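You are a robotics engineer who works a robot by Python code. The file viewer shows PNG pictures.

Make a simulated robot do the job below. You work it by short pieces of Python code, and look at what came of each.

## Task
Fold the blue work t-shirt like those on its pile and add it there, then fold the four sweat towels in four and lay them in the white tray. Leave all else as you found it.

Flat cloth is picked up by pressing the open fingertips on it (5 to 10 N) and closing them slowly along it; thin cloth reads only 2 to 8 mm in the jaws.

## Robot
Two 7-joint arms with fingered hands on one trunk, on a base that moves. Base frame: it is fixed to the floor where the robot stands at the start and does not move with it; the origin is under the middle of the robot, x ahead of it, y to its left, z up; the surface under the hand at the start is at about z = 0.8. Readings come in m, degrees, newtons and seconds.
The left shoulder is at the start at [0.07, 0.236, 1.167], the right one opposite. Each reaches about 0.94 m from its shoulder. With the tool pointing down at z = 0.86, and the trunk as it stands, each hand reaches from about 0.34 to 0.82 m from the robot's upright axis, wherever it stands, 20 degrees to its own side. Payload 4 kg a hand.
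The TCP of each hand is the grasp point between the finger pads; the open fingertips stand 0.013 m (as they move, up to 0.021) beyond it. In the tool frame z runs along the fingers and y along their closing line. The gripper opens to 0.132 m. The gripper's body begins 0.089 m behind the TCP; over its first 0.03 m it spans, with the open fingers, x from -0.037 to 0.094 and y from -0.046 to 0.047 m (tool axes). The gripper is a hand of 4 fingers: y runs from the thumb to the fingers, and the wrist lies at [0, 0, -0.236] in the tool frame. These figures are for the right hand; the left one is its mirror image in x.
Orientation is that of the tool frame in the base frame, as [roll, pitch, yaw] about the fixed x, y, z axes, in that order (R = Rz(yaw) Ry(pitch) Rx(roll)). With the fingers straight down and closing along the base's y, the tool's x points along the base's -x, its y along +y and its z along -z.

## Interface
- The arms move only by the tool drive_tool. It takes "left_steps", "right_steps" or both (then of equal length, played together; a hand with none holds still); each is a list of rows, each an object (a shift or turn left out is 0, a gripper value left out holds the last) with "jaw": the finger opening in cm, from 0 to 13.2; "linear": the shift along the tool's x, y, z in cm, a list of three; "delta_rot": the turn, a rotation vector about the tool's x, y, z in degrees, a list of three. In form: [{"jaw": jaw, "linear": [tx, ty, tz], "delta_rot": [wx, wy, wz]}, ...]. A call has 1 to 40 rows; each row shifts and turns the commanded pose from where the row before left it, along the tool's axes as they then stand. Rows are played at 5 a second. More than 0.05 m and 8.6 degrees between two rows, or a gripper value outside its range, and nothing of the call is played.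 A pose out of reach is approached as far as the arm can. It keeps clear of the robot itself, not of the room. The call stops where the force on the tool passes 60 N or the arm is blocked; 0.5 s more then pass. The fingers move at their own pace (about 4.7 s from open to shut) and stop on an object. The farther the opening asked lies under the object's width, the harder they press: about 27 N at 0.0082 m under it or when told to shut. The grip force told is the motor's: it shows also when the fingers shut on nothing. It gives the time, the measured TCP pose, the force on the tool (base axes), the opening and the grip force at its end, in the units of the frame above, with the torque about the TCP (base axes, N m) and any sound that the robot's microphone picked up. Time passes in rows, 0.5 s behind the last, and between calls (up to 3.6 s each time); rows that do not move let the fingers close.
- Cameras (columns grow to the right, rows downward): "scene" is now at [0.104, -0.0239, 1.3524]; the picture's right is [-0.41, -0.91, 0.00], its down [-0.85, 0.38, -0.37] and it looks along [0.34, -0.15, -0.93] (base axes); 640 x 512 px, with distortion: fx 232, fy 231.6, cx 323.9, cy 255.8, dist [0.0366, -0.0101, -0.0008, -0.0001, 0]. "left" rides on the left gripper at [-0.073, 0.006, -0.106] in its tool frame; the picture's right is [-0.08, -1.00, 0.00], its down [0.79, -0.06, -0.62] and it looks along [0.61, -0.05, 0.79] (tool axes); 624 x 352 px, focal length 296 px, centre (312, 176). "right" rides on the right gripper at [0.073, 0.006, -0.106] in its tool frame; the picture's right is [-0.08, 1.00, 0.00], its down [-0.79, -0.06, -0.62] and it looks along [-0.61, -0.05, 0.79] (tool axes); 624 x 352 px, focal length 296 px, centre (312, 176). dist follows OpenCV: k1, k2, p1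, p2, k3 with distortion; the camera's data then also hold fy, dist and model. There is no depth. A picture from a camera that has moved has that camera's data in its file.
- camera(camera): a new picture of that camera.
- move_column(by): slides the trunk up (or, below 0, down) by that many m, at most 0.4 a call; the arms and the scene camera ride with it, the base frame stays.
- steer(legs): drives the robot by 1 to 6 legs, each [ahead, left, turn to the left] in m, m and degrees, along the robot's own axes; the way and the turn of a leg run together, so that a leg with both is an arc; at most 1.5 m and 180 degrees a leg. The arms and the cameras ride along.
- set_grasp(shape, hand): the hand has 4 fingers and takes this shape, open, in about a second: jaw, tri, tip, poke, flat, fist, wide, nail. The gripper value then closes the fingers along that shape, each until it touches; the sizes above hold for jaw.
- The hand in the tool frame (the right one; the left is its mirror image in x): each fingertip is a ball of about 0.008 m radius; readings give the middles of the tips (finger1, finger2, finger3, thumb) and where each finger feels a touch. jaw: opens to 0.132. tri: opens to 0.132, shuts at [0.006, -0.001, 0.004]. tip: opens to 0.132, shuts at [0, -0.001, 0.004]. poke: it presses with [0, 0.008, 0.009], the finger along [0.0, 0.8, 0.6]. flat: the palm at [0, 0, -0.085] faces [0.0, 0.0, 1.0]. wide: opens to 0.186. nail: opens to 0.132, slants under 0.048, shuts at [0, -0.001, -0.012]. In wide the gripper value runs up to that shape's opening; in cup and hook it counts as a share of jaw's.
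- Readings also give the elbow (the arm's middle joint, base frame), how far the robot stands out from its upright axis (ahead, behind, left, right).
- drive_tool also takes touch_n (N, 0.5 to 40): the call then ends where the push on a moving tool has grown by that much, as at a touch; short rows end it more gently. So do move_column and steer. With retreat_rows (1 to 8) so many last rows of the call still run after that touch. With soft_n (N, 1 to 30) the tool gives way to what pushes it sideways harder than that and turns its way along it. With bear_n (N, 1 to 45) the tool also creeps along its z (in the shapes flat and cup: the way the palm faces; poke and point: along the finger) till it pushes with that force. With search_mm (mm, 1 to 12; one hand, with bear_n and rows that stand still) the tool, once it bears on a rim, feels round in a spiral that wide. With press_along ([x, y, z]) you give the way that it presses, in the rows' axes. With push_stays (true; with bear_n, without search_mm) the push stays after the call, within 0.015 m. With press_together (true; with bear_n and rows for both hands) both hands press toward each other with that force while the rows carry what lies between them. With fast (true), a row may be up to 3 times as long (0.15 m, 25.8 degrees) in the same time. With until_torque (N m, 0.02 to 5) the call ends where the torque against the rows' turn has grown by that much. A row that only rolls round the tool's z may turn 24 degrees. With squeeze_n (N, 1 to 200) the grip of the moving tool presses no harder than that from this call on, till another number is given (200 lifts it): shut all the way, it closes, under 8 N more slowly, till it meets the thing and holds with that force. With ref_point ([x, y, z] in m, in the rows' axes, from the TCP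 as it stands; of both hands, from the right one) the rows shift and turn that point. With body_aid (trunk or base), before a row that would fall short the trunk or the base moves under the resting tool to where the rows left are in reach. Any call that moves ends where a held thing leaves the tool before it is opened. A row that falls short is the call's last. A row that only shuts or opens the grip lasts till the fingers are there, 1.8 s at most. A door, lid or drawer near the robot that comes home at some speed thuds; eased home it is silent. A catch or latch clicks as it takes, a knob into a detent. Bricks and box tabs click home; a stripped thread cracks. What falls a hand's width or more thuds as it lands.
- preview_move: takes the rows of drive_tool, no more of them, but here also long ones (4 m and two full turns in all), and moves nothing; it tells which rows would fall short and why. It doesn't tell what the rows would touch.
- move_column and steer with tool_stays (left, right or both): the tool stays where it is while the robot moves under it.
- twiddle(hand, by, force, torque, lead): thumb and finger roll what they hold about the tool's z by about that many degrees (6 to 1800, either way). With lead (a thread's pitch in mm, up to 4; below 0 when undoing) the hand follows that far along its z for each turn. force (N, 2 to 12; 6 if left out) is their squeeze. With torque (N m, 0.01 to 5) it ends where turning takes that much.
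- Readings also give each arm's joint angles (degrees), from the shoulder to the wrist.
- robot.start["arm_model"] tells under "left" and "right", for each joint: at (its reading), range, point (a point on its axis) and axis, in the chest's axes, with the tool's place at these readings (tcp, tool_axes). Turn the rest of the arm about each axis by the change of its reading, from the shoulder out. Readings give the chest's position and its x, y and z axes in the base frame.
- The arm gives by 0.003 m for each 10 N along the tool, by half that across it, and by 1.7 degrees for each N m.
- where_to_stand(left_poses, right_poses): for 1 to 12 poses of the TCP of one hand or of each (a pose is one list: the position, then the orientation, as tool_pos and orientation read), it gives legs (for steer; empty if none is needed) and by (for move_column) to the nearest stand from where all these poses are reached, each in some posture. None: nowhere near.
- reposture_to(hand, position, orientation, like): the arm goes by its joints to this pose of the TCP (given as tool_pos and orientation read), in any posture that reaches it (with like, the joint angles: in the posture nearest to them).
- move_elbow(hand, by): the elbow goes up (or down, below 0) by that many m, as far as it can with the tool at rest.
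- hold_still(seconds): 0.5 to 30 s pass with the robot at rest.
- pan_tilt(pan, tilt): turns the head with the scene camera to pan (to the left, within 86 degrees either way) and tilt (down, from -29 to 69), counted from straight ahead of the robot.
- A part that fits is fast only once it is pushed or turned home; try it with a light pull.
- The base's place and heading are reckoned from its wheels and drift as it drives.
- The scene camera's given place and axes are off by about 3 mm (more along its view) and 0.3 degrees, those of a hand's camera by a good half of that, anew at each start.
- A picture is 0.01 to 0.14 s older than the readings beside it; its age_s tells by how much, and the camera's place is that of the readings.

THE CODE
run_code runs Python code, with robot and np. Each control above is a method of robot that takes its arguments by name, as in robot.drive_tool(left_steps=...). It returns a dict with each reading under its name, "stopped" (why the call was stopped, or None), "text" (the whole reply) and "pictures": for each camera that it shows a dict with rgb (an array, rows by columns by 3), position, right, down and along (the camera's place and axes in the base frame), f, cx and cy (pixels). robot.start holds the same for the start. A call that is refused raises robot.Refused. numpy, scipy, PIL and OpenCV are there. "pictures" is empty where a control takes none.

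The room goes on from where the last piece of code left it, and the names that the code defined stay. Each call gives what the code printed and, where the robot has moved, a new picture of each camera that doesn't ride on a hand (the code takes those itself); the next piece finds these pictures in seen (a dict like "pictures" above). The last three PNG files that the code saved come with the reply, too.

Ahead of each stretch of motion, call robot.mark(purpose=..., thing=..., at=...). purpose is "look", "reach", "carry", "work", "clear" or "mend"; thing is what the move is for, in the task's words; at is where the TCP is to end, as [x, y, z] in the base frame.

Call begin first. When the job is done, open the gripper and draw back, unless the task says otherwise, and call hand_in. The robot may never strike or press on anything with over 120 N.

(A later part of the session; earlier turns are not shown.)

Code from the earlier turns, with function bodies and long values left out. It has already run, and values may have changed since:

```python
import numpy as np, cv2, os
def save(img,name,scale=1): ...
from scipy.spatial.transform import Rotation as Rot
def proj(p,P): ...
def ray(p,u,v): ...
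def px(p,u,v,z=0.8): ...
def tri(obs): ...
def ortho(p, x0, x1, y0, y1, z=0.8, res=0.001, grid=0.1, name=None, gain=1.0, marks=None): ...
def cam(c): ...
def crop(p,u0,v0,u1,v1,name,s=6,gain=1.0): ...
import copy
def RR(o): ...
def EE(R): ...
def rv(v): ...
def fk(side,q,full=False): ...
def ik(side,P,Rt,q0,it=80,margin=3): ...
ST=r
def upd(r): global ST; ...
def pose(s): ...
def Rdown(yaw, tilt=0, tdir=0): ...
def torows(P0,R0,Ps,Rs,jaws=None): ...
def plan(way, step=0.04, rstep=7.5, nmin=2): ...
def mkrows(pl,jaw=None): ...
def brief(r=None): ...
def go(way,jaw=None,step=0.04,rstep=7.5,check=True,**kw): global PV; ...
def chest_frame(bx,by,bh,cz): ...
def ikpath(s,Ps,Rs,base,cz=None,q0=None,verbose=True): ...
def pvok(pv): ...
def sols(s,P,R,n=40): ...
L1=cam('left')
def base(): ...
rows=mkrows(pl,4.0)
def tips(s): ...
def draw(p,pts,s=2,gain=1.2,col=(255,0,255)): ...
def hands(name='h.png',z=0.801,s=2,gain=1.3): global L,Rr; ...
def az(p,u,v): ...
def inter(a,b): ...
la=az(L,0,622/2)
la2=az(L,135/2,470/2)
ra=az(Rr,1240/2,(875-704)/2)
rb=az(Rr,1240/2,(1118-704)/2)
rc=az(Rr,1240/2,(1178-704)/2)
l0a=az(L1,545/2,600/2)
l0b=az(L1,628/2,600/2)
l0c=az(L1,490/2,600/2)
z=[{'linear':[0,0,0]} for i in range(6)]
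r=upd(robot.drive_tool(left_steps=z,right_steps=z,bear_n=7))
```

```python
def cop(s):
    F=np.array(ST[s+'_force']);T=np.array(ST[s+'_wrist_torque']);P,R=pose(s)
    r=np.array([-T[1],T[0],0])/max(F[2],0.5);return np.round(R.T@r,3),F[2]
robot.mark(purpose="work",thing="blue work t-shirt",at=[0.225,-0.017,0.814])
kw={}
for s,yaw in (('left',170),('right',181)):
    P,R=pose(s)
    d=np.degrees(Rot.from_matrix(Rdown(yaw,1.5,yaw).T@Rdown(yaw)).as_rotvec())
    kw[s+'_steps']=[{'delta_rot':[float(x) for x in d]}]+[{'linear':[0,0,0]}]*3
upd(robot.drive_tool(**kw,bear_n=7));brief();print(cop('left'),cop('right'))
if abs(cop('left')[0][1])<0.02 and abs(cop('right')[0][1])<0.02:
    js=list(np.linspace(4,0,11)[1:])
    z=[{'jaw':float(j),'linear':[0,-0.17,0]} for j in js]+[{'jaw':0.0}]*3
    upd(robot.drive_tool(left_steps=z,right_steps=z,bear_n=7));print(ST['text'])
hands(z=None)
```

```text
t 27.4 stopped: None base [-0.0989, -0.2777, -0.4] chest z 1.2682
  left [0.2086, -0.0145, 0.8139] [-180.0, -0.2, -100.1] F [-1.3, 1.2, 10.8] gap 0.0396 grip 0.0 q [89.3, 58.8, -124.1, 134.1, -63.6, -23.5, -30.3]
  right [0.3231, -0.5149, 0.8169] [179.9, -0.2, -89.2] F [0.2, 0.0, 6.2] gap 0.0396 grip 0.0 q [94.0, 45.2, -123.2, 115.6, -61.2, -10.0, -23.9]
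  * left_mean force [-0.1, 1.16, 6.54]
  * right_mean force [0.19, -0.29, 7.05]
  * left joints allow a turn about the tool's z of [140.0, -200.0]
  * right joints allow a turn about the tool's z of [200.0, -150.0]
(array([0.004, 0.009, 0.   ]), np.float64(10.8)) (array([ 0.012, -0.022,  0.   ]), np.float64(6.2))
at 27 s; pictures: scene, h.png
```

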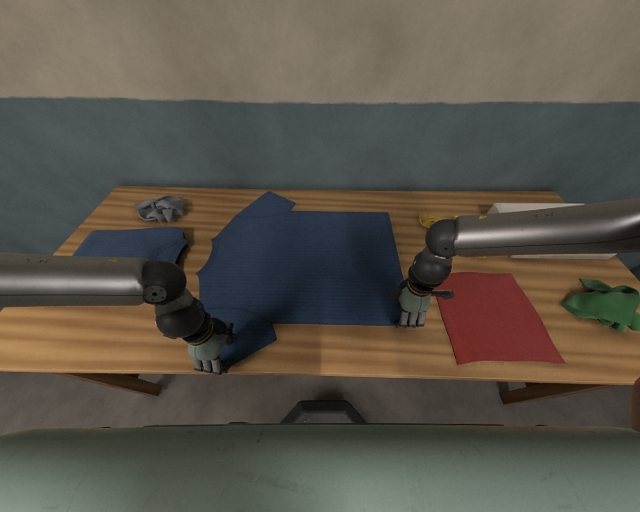

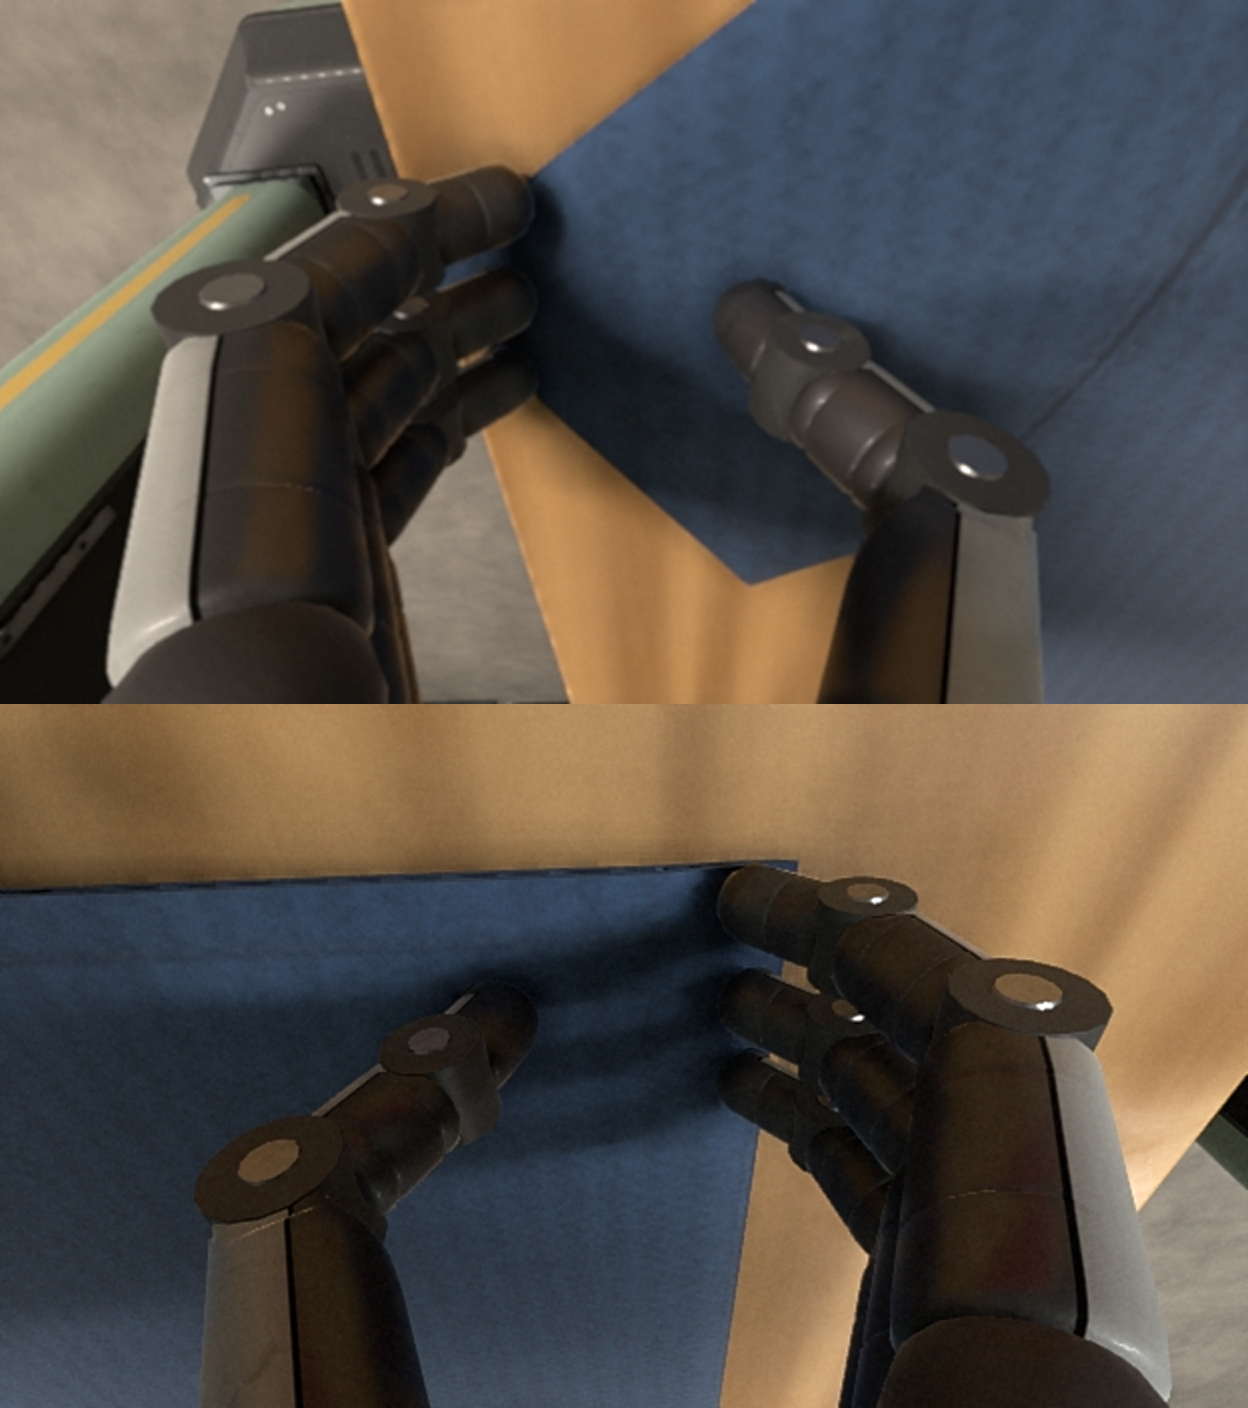

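```python
js=list(np.linspace(4,0,11)[1:])
zl=[{'jaw':float(j),'linear':[0,-0.17,0]} for j in js]+[{'jaw':0.0}]*3
zr=copy.deepcopy(zl)
zr[0]['delta_rot']=[float(x) for x in np.degrees(Rot.from_matrix(Rdown(181).T@Rdown(181,-0.7,181)).as_rotvec())]
upd(robot.drive_tool(left_steps=zl,right_steps=zr,bear_n=7));print(ST['text'])
hands(z=None)
```

```text
clock: 30.5
left_tool_pos: [0.2253, -0.0177, 0.8128]
left_orientation: [179.9, -0.1, -100.1]
left_force: [-1.2, 0.5, 9.0]
left_mean force: [-1.55, 0.55, 8.56]
left_wrist_torque: [0.02, 0.04, 0.0]
left_finger_gap: 0.0
left_gripper_force: 26.7
left_shape: jaw
left_fingertips: [[-0.0227, -0.004, 0.0003], [0.0, 0.0111, 0.0048], [0.023, -0.0034, -0.0001], [0.0007, 0.0012, -0.002]]
left_joint angles: [89.3, 57.0, -122.9, 131.4, -63.8, -21.7, -30.7]
left_elbow: [0.18, 0.2339, 1.2479]
right_tool_pos: [0.3396, -0.5135, 0.8149]
right_orientation: [-179.6, -0.1, -89.1]
right_force: [-0.7, 0.4, 7.1]
right_mean force: [-1.42, 0.22, 7.48]
right_wrist_torque: [0.02, 0.09, 0.02]
right_finger_gap: 0.0042
right_gripper_force: 26.7
right_shape: jaw
right_fingertips: [[0.0231, -0.0027, -0.0002], [-0.0005, 0.0132, 0.0045], [-0.0232, -0.0004, 0.0002], [0.0001, -0.0038, -0.0002]]
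right_joint angles: [93.6, 44.1, -122.6, 112.6, -60.9, -9.0, -25.5]
right_elbow: [0.2369, -0.7369, 1.268]
left joints allow a turn about the tool's z of: [140.0, -200.0]
right joints allow a turn about the tool's z of: [200.0, -150.0]
trunk travel left (down, up): [-0.746, 0.194]
robot x, y, heading: [-0.0988, -0.2777, -0.4]
stands out: [0.51, 0.29, 0.59, 0.54]
chest position: [-0.1008, -0.2781, 1.2682]
chest axes: [[1.0, -0.0001, -0.0006], [0.0001, 1.0, -0.0001], [0.0006, 0.0001, 1.0]]
head pan, tilt: [0.0, 51.9]
at 31 s; pictures: scene, h.png
```

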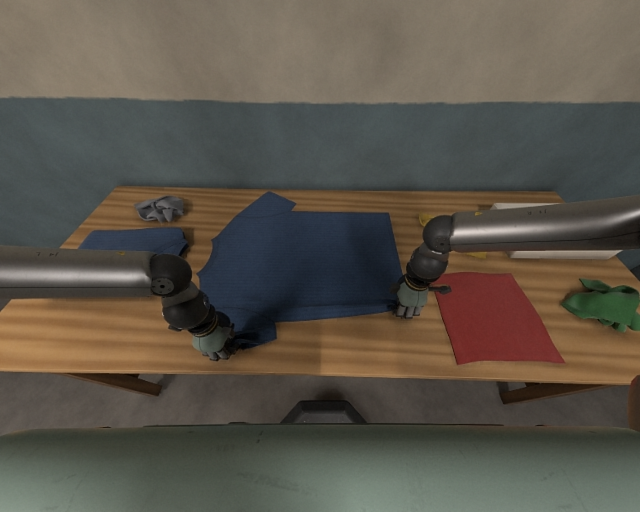

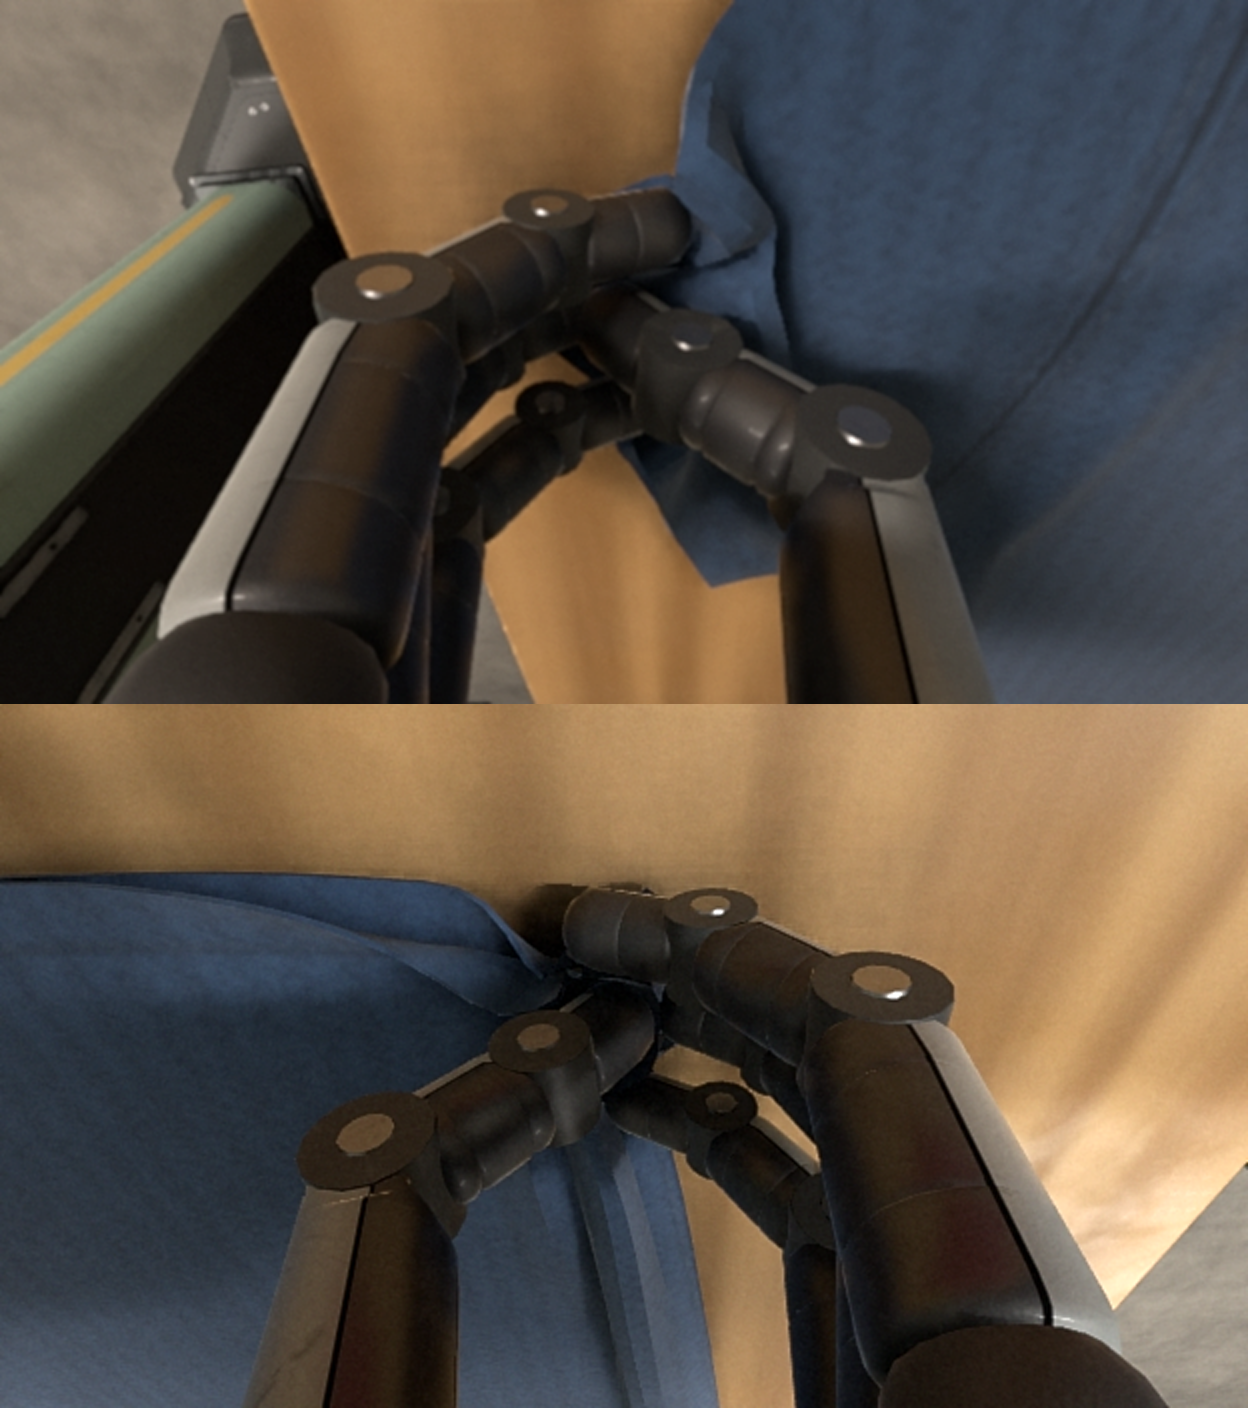

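```python
robot.mark(purpose="work",thing="blue work t-shirt",at=[0.25,-0.018,0.89])
go({'left':[([0.228,-0.018,0.835],None),([0.25,-0.018,0.89],Rdown(172))],'right':[([0.34,-0.5135,0.83],None),([0.348,-0.5135,0.855],Rdown(181))]},step=0.015)
print(ST['text'])
hands(z=None)
```

```text
clock: 31.6
left_tool_pos: [0.2326, -0.0173, 0.8508]
left_orientation: [-179.9, -0.2, -99.2]
left_force: [-0.3, 0.0, 0.0]
left_wrist_torque: [0.0, -0.05, 0.01]
left_finger_gap: 0.0
left_gripper_force: 26.9
left_shape: jaw
left_fingertips: [[-0.0225, -0.0072, -0.0014], [0.0, 0.0123, 0.0075], [0.0228, -0.0067, -0.0006], [-0.0001, 0.0036, -0.0033]]
left_joint angles: [94.2, 58.7, -120.1, 135.0, -68.9, -16.7, -26.7]
left_elbow: [0.173, 0.2399, 1.267]
right_tool_pos: [0.3416, -0.5138, 0.8366]
right_orientation: [-179.6, -0.1, -89.1]
right_force: [0.0, 0.4, 0.0]
right_wrist_torque: [0.01, 0.02, 0.0]
right_finger_gap: 0.001
right_gripper_force: 27.0
right_shape: jaw
right_fingertips: [[0.0235, -0.0046, -0.0016], [0.0001, 0.0165, 0.0073], [-0.0231, -0.0005, 0.001], [0.0005, -0.0011, 0.0005]]
right_joint angles: [96.0, 45.1, -121.3, 114.5, -63.4, -7.4, -24.3]
right_elbow: [0.233, -0.7408, 1.2788]
left joints allow a turn about the tool's z of: [140.0, -200.0]
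right joints allow a turn about the tool's z of: [200.0, -150.0]
trunk travel left (down, up): [-0.747, 0.193]
robot x, y, heading: [-0.0989, -0.2777, -0.4]
stands out: [0.51, 0.29, 0.6, 0.54]
chest position: [-0.0999, -0.2784, 1.2681]
chest axes: [[1.0, -0.0001, -0.0015], [0.0001, 1.0, 0.0], [0.0015, 0.0, 1.0]]
head pan, tilt: [0.0, 51.9]
stopped in row 4 (left hand): the held thing left the tool; the commanded pose is now the measured one
at 32 s; pictures: scene, h.png
```

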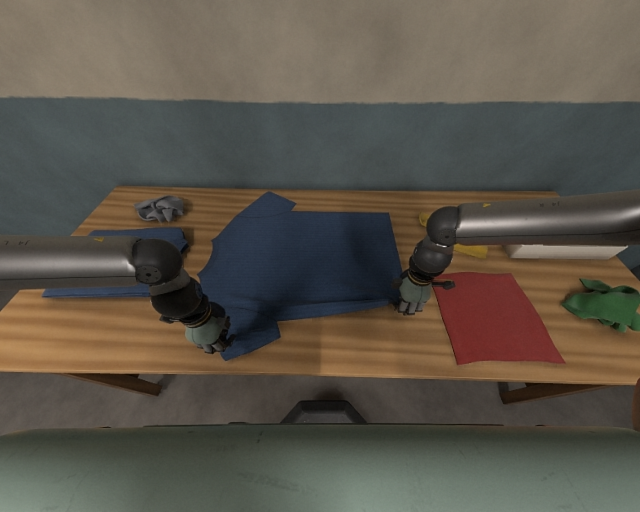

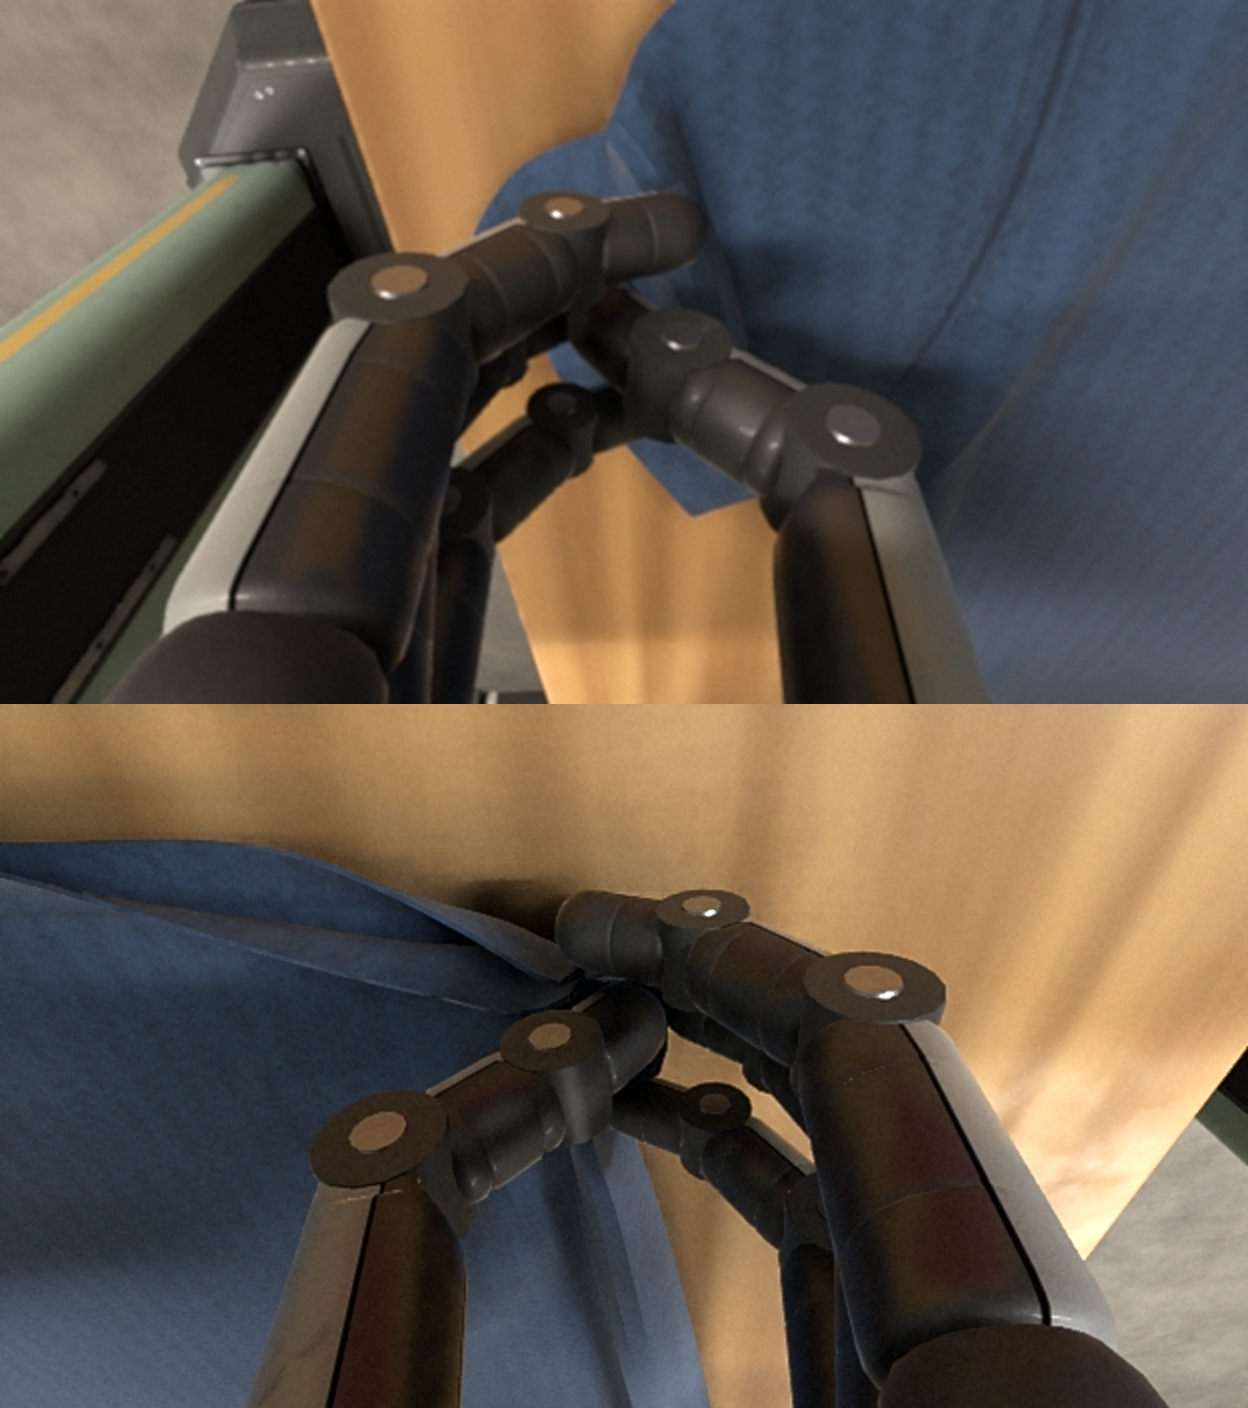

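```python
S=cam('scene')
crop(S,170,260,450,390,'c1.png',5,1.7)
a=ortho(L,0.13,0.40,-0.2,0.12,z=0.803,res=0.0005,gain=1.6,grid=0.05)
b=ortho(S,0.13,0.40,-0.2,0.12,z=0.803,res=0.0005,gain=1.8,grid=0.05)
save(np.hstack([a,b]),'o.png')
```

```text
at 33 s; pictures: c1.png, o.png
```

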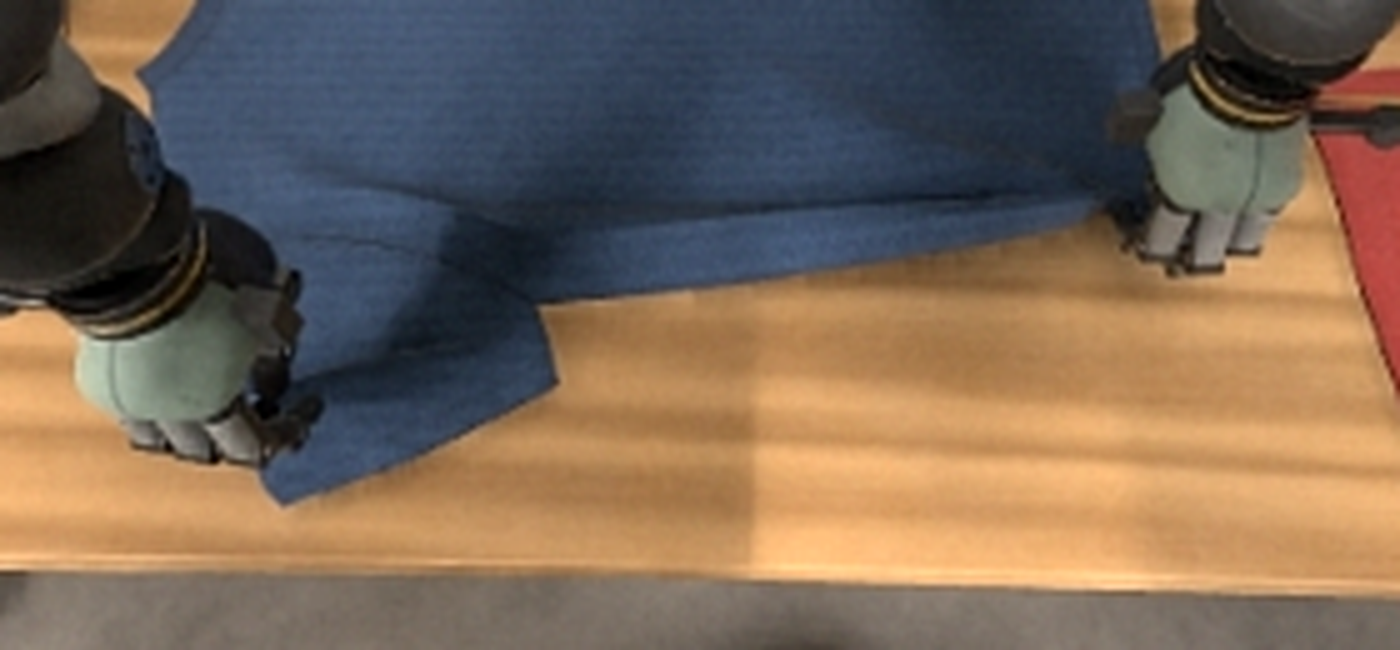

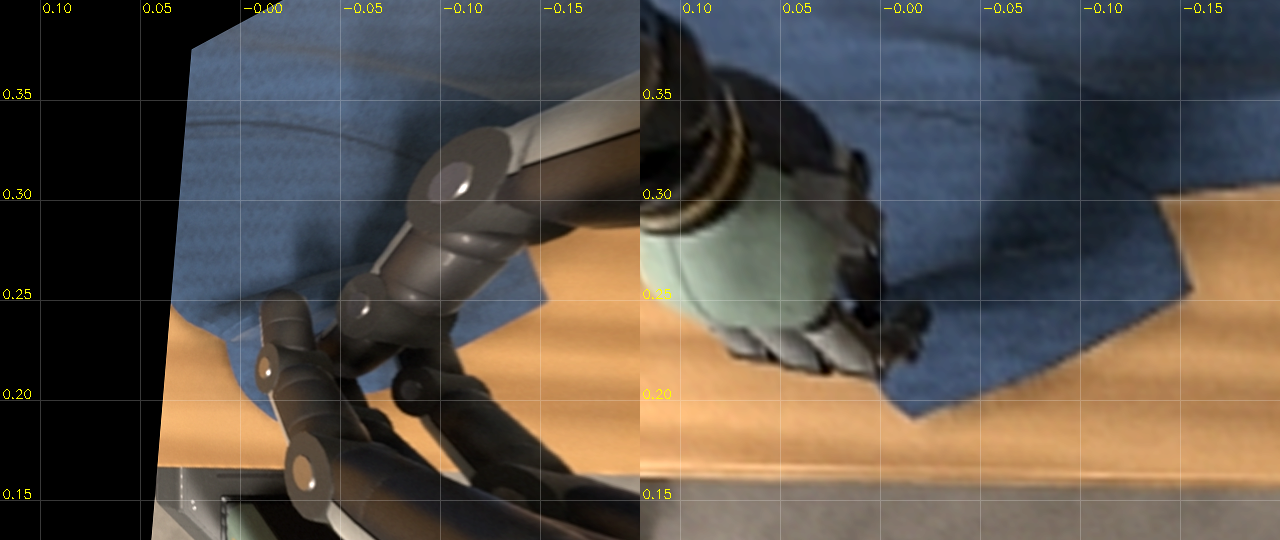

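```python
robot.mark(purpose="mend",thing="blue work t-shirt",at=[0.245,-0.032,0.814])
pl=plan({'left':[([0.243,-0.03,0.85],Rdown(170))]},nmin=11)
upd(robot.drive_tool(**mkrows(pl,6.5)))
go({'left':[([0.243,-0.03,0.819],Rdown(170))]},step=0.016)
upd(robot.drive_tool(left_steps=[{'linear':[0,0,0]}]*5,bear_n=7));brief();print(cop('left'))
L=cam('left');a=draw(L,[],2,1.4)
def closerows(j0,shift=-0.4,n=None,hold=3,jend=0.0):
    n=n or int(np.ceil(j0/0.42))
    return [{'jaw':float(j),'linear':[0,shift*j0/n,0]} for j in np.linspace(j0,jend,n+1)[1:]]+[{'jaw':float(jend)}]*hold
upd(robot.drive_tool(left_steps=closerows(6.5,-0.35),bear_n=7,squeeze_n=12));brief();print(ST['left_fingertips'])
L=cam('left');save(np.vstack([a,draw(L,[],2,1.4)]),'h.png')
```

```text
t 38.3 stopped: None base [-0.0989, -0.2777, -0.4] chest z 1.2682
  left [0.2435, -0.0302, 0.8133] [179.7, 0.2, -100.2] F [0.2, 0.8, 8.6] gap 0.0646 grip 0.0 q [88.4, 53.6, -120.3, 128.7, -65.2, -19.8, -29.2]
  right [0.3412, -0.5138, 0.8369] [-179.6, -0.1, -89.2] F [0.0, 0.7, 0.0] gap 0.0 grip 26.8 q [96.0, 45.1, -121.3, 114.5, -63.4, -7.4, -24.2]
  * left_mean force [-0.05, 0.28, 3.4]
  * right_mean force [0.03, 0.72, -0.03]
  * left joints allow a turn about the tool's z of [140.0, -200.0]
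(array([0.008, 0.034, 0.   ]), np.float64(8.6))
t 42.3 stopped: None base [-0.0989, -0.2777, -0.4] chest z 1.2681
  left [0.2654, -0.0343, 0.8115] [179.9, 0.2, -100.3] F [-2.1, 0.2, 7.9] gap 0.009 grip 12.0 q [88.3, 51.7, -119.0, 125.0, -65.1, -17.9, -30.6]
  right [0.3411, -0.5139, 0.837] [-179.6, -0.1, -89.2] F [0.0, 0.5, -0.1] gap 0.0 grip 27.1 q [96.1, 45.1, -121.3, 114.5, -63.4, -7.4, -24.2]
  * left_mean force [-1.98, 0.27, 7.66]
  * right_mean force [0.04, 0.66, 0.01]
  * left joints allow a turn about the tool's z of [140.0, -200.0]
[[-0.0231, 0.008, 0.0028], [-0.0003, 0.0136, 0.004], [0.0234, 0.009, 0.0033], [0.001, -0.005, -0.0008]]
at 42 s; pictures: scene, h.png
```

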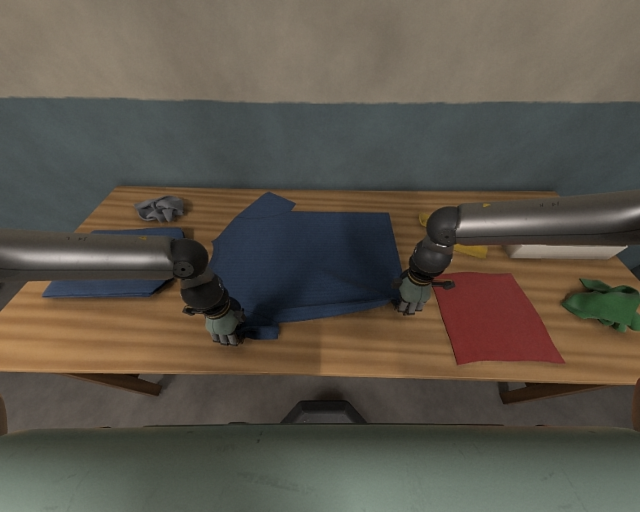

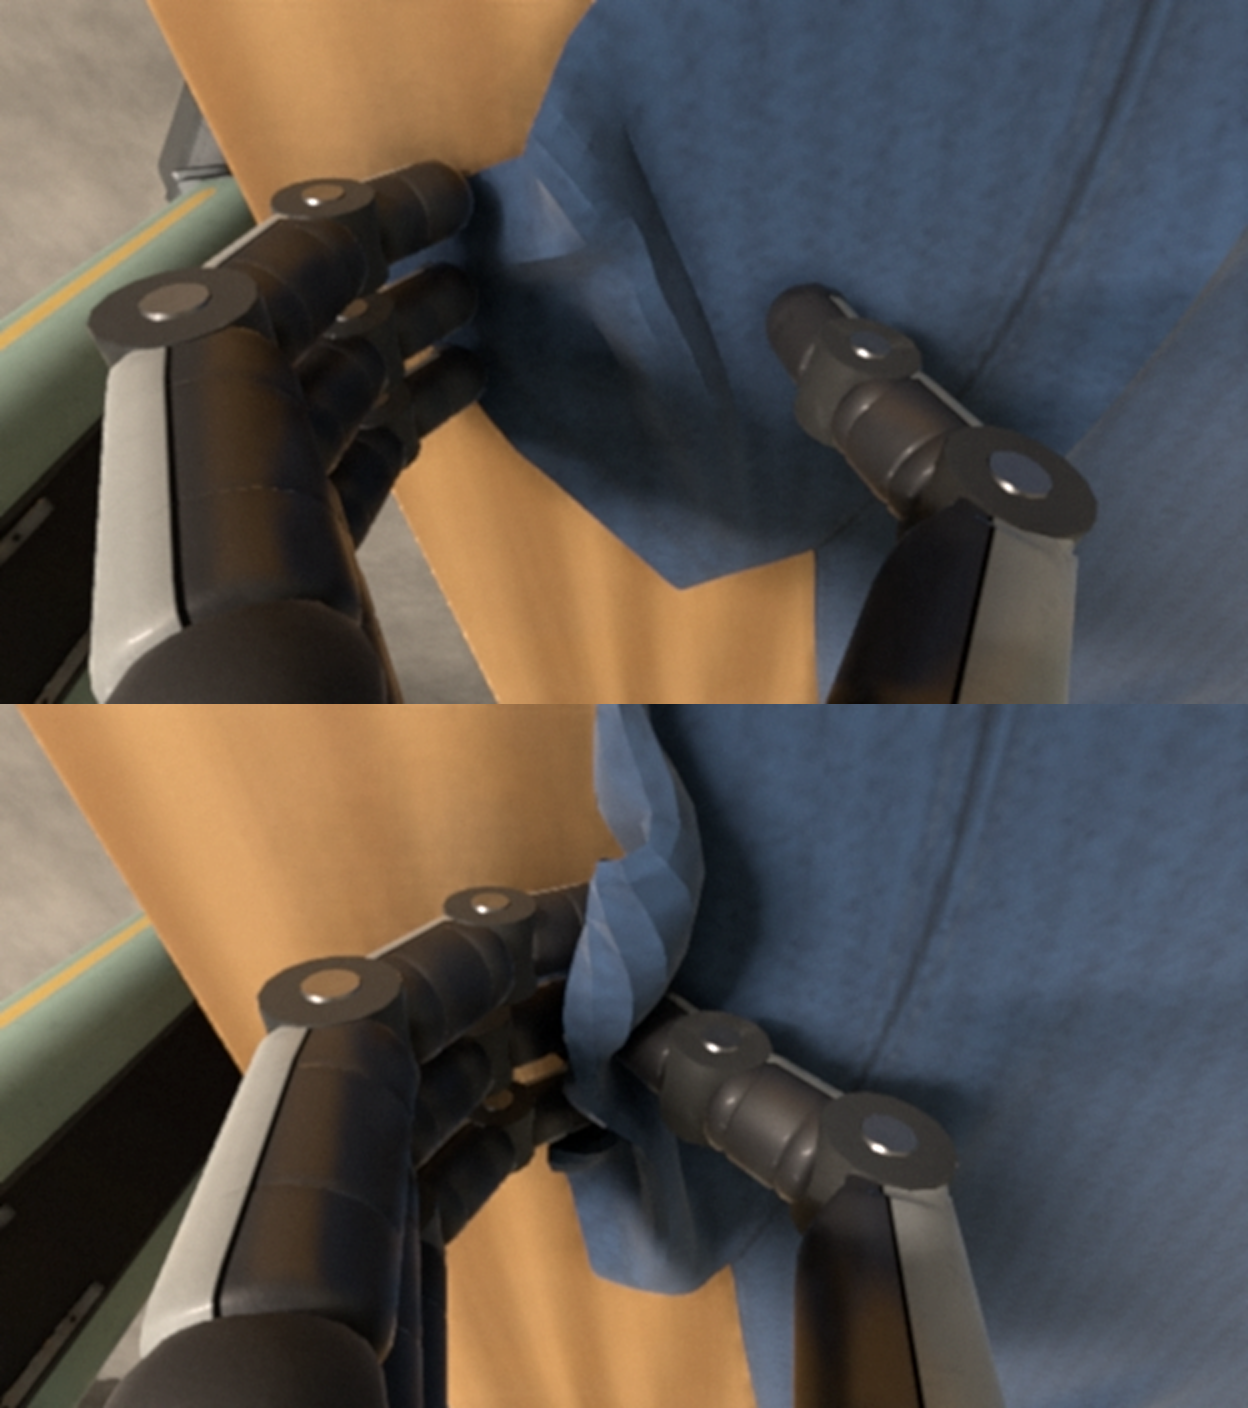

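```python
robot.mark(purpose="work",thing="blue work t-shirt",at=[0.485,-0.03,0.915])
def arc(cx,cz,r,a): return cx-r*np.cos(np.radians(a)),cz+r*np.sin(np.radians(a))
wl=[];wr=[]
for a,t in ((20,0),(55,5),(90,13),(125,20)):
    x,z=arc(0.409,0.81,0.133,a);wl.append(([x,-0.034,z],Rdown(170+10*a/125,t,180)))
    x,z=arc(0.400,0.812,0.056,max(a,40));wr.append(([x,-0.514,z],Rdown(181,t,180)))
go({'left':wl,'right':wr},step=0.022);brief()
hands(z=None)
```

```text
t 45.9 stopped: None base [-0.0989, -0.2777, -0.4] chest z 1.2683
  left [0.4856, -0.0344, 0.9171] [160.6, -0.1, -90.2] F [-0.1, 0.0, -0.1] gap 0.0016 grip 12.0 q [101.4, 13.5, -137.0, 55.4, -76.0, 46.0, -55.2]
  right [0.4327, -0.5138, 0.8582] [160.1, 0.3, -89.0] F [-0.2, 0.5, 0.1] gap 0.0 grip 27.0 q [94.6, 23.1, -123.7, 69.0, -76.2, 29.1, -48.2]
  * left joints allow a turn about the tool's z of [120.0, -230.0]
  * right joints allow a turn about the tool's z of [220.0, -130.0]
at 46 s; pictures: scene, h.png
```

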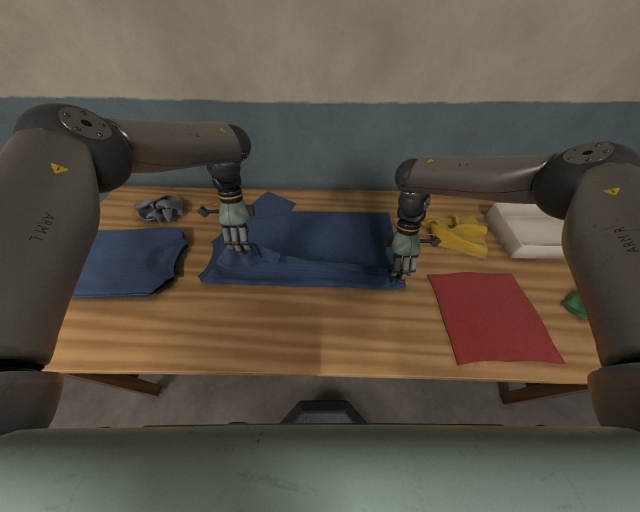

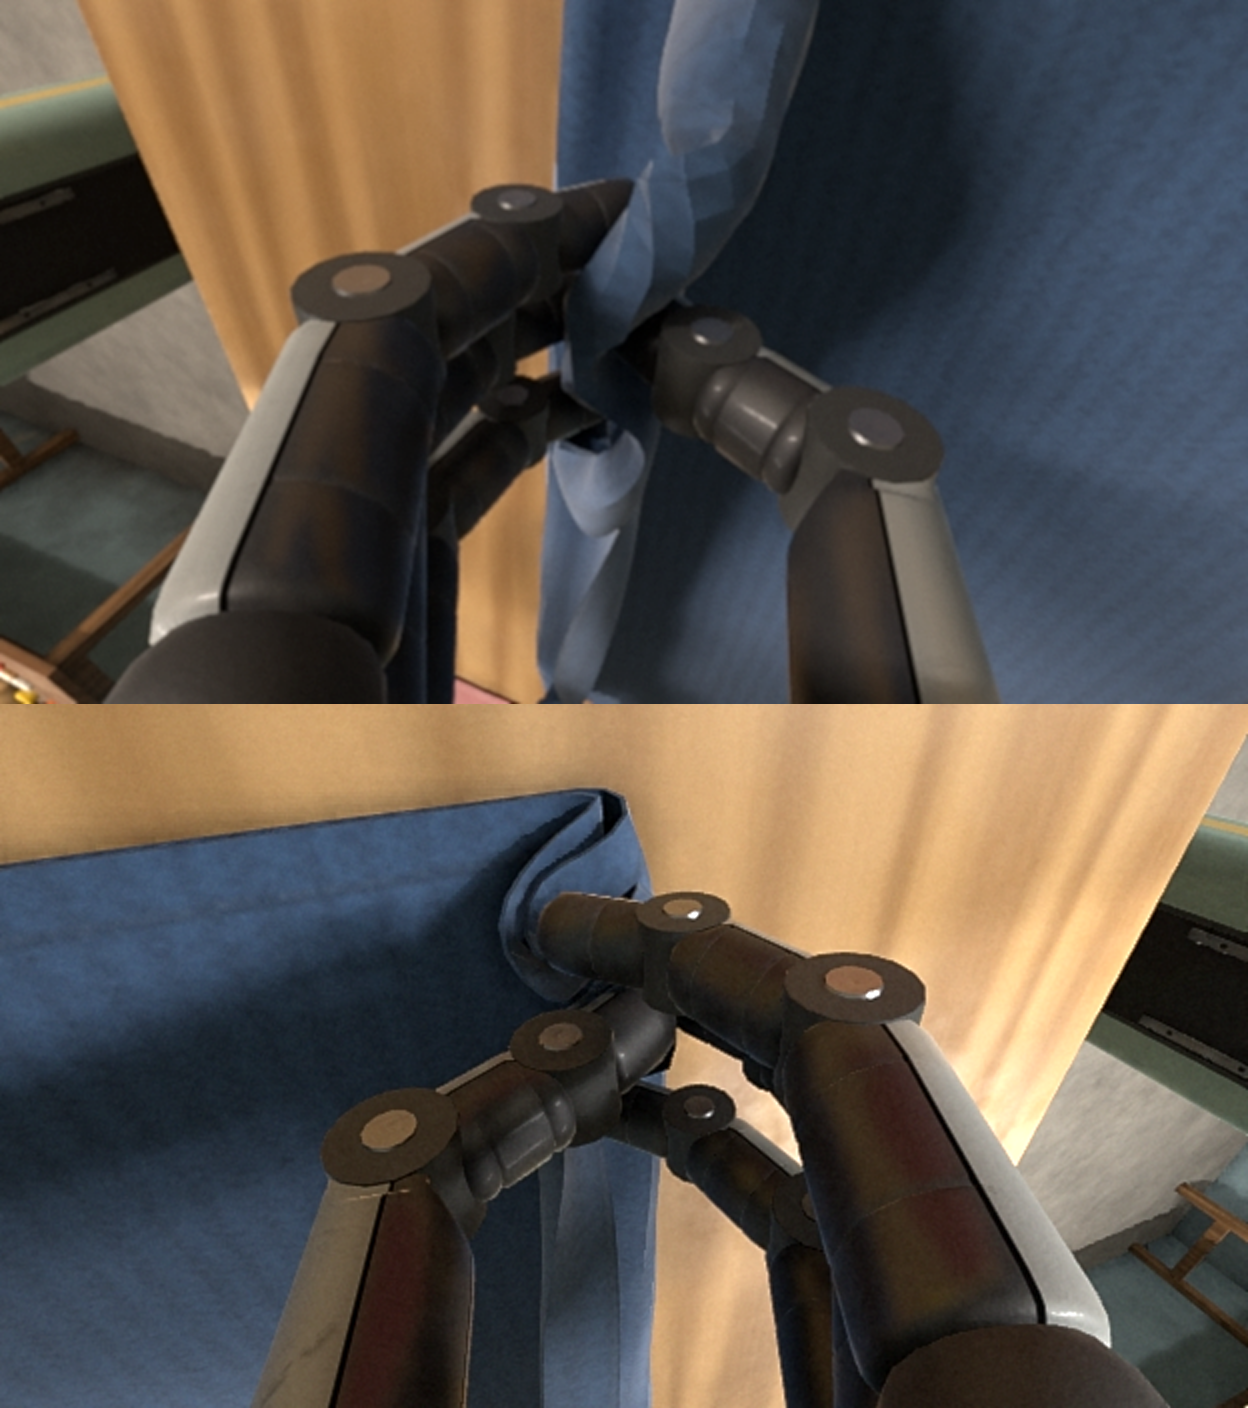

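```python
S=cam('scene')
crop(S,180,180,450,310,'c1.png',5,1.7)
ortho(S,0.3,0.98,-0.65,0.25,z=0.803,res=0.0008,gain=1.7,grid=0.05,name='o.png')
print(px(Rr,625/2,(800-704)/2,0.806),px(L,560/2,50/2,0.806))
```

```text
[ 0.41148093 -0.54545954  0.806     ] [ 0.42053966 -0.00863368  0.806     ]
at 47 s; pictures: c1.png, o.png
```

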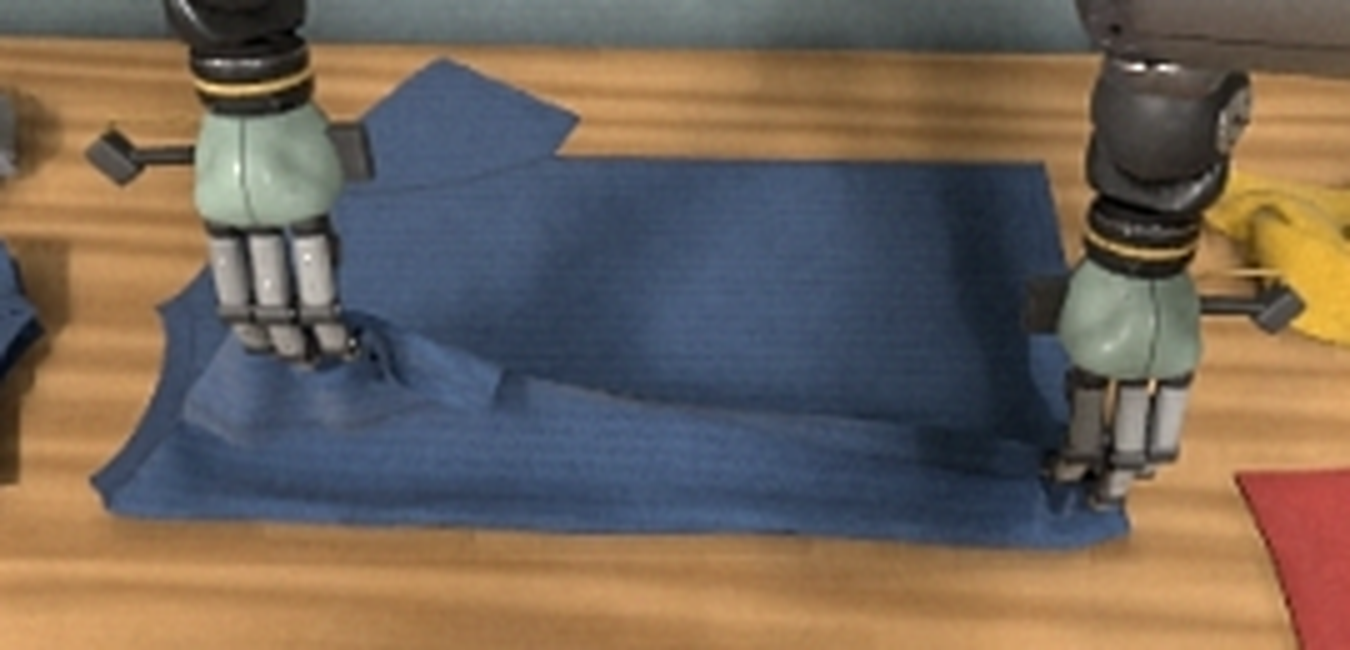

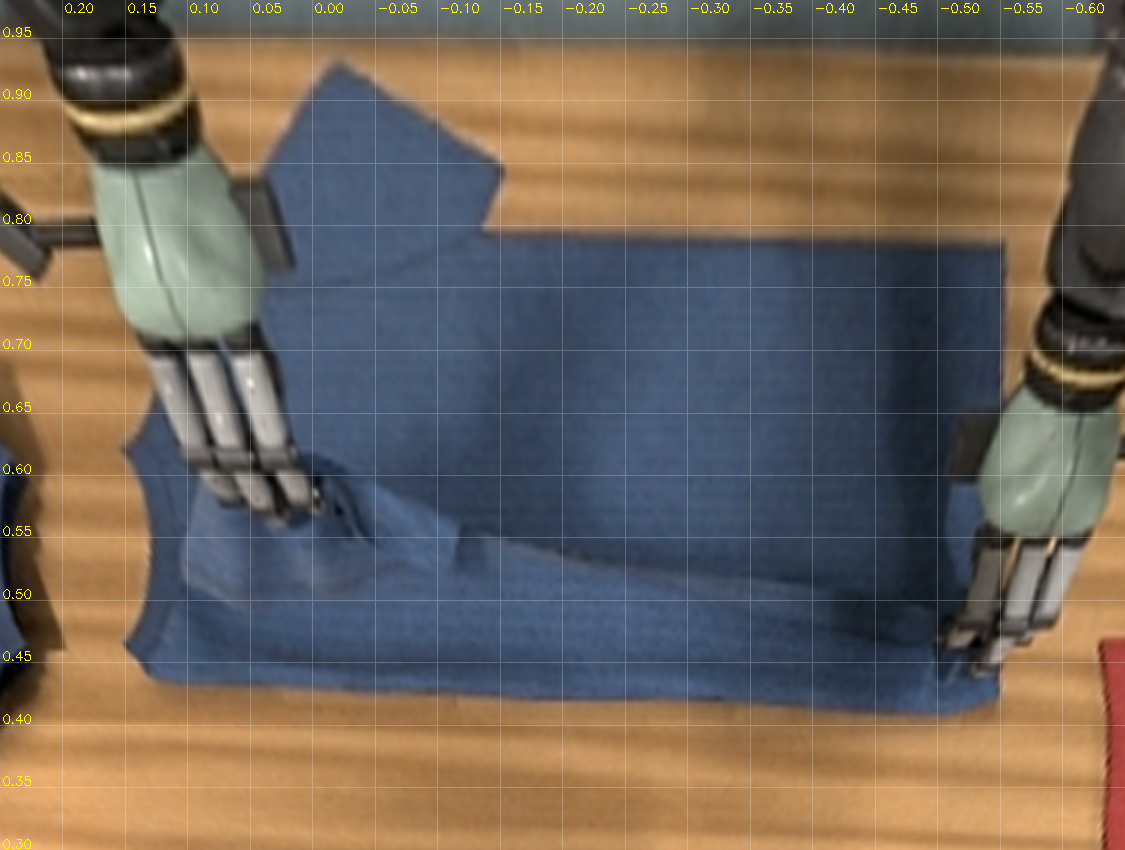

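```python
print(tri([(L,75/2,192/2),(Rr,1140/2,(1022-704)/2)]))
print(tri([(L,113/2,275/2),(Rr,1190/2,(932-704)/2)]))
for cz in (1.268,1.22,1.17):
  for bx in (0.11,0.14):
    print(cz,bx,ikpath('left',[[0.88,-0.035,0.813]],[Rdown(190)],(bx,-0.28,0),cz=cz,verbose=False))
for tl in (35,45):
    ikpath('left',[[0.51,-0.034,0.83]],[Rdown(180,tl,180)],(0.13,-0.28,0))
    ikpath('right',[[0.437,-0.514,0.825]],[Rdown(180,tl,180)],(0.13,-0.28,0))
ikpath('right',[[0.415,-0.514,0.85]],[Rdown(180,20,180)],(0.13,-0.28,0))
```

```text
(array([-0.14680908, -0.23114105,  0.67729978]), [array([-1.3,  0.3]), array([-1.3, -0.3])])
(array([-0.15182555, -0.32427922,  0.67637205]), [array([ 0.3, -0.1]), array([0.4, 0.1])])
1.268 0.11 (array([  83.18748463,    2.83888696, -144.        ,   21.07307795,
        -47.99250997,   46.06263803,  -37.32815409]), np.float64(0.04990005346969101))
1.268 0.14 (array([  84.56634904,    4.02131566, -144.        ,   25.52114413,
        -49.480494  ,   44.20899737,  -37.51962391]), np.float64(0.02558203757302233))
1.22 0.11 (array([  90.44185946,    5.21958813, -144.        ,   29.75865494,
        -49.19506636,   45.21918342,  -35.79830066]), np.float64(0.04164100656928191))
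1.22 0.14 (array([  90.80771769,    5.63579016, -144.        ,   31.4       ,
        -52.45418765,   43.75878985,  -38.11373116]), np.float64(0.01553467724073439))
1.17 0.11 (array([  94.65889121,    4.72203472, -144.        ,   29.88965817,
        -54.21205446,   48.5599615 ,  -38.68368756]), np.float64(0.04052363964754259))
1.17 0.14 (array([  95.12306893,    5.10916627, -144.        ,   31.4       ,
        -57.78787417,   47.15025511,  -41.28982056]), np.float64(0.013390090744718088))
left [ 0.51  -0.034  0.83 ] [  93.   32. -128.   91.  -73.   31.  -37.] 0.0
right [ 0.437 -0.514  0.825] [  87.   40. -120.  106.  -75.   21.  -27.] 0.0
left [ 0.51  -0.034  0.83 ] [  90.   23. -133.   77.  -79.   44.  -47.] 0.0
right [ 0.437 -0.514  0.825] [  85.   34. -122.   95.  -80.   31.  -35.] 0.0
right [ 0.415 -0.514  0.85 ] [  92.   49. -119.  128.  -72.    4.  -14.] 0.0001
at 47 s; pictures: none, as the robot has not moved
```

```python
robot.mark(purpose="work",thing="blue work t-shirt",at=[0.51,-0.034,0.835])
upd(robot.steer(legs=[[0.24,0.0,0.0]],tool_stays='both'));brief()
if not ST['stopped']:
    go({'left':[([0.465,-0.034,0.893],Rdown(180,27,180)),([0.485,-0.034,0.862],Rdown(180,36,180)),([0.512,-0.034,0.836],Rdown(180,45,180))],
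        'right':[([0.418,-0.514,0.848],Rdown(181,27,180)),([0.426,-0.514,0.838],Rdown(181,36,180)),([0.438,-0.514,0.830],Rdown(181,45,180))]},step=0.015,rstep=4);brief()
hands(z=None)
```

```text
t 52.3 stopped: None base [0.1402, -0.2817, 0.3] chest z 1.2672
  left [0.4836, -0.0339, 0.9173] [160.1, -0.2, -90.0] F [0.1, 0.0, -0.2] gap 0.0018 grip 11.8 q [108.6, 46.7, -124.2, 122.5, -72.3, 18.8, -19.2]
  right [0.4322, -0.514, 0.8578] [160.1, 0.3, -89.0] F [0.5, 0.5, -0.1] gap 0.0 grip 26.9 q [94.9, 49.0, -120.1, 127.3, -71.8, 6.2, -15.9]
t 54.6 stopped: None base [0.1401, -0.2817, 0.3] chest z 1.2672
  left [0.5117, -0.0341, 0.836] [135.1, 0.1, -90.0] F [-0.4, 0.0, 0.1] gap 0.0016 grip 12.3 q [91.7, 23.5, -133.9, 80.5, -77.6, 44.4, -44.9]
  right [0.4372, -0.5138, 0.8303] [135.1, 0.8, -89.1] F [0.3, -0.3, 0.1] gap 0.0 grip 26.5 q [89.5, 33.1, -128.0, 98.7, -74.2, 33.9, -33.1]
  * left joints allow a turn about the tool's z of [130.0, -220.0]
  * right joints allow a turn about the tool's z of [200.0, -140.0]
at 55 s; pictures: scene, h.png
```

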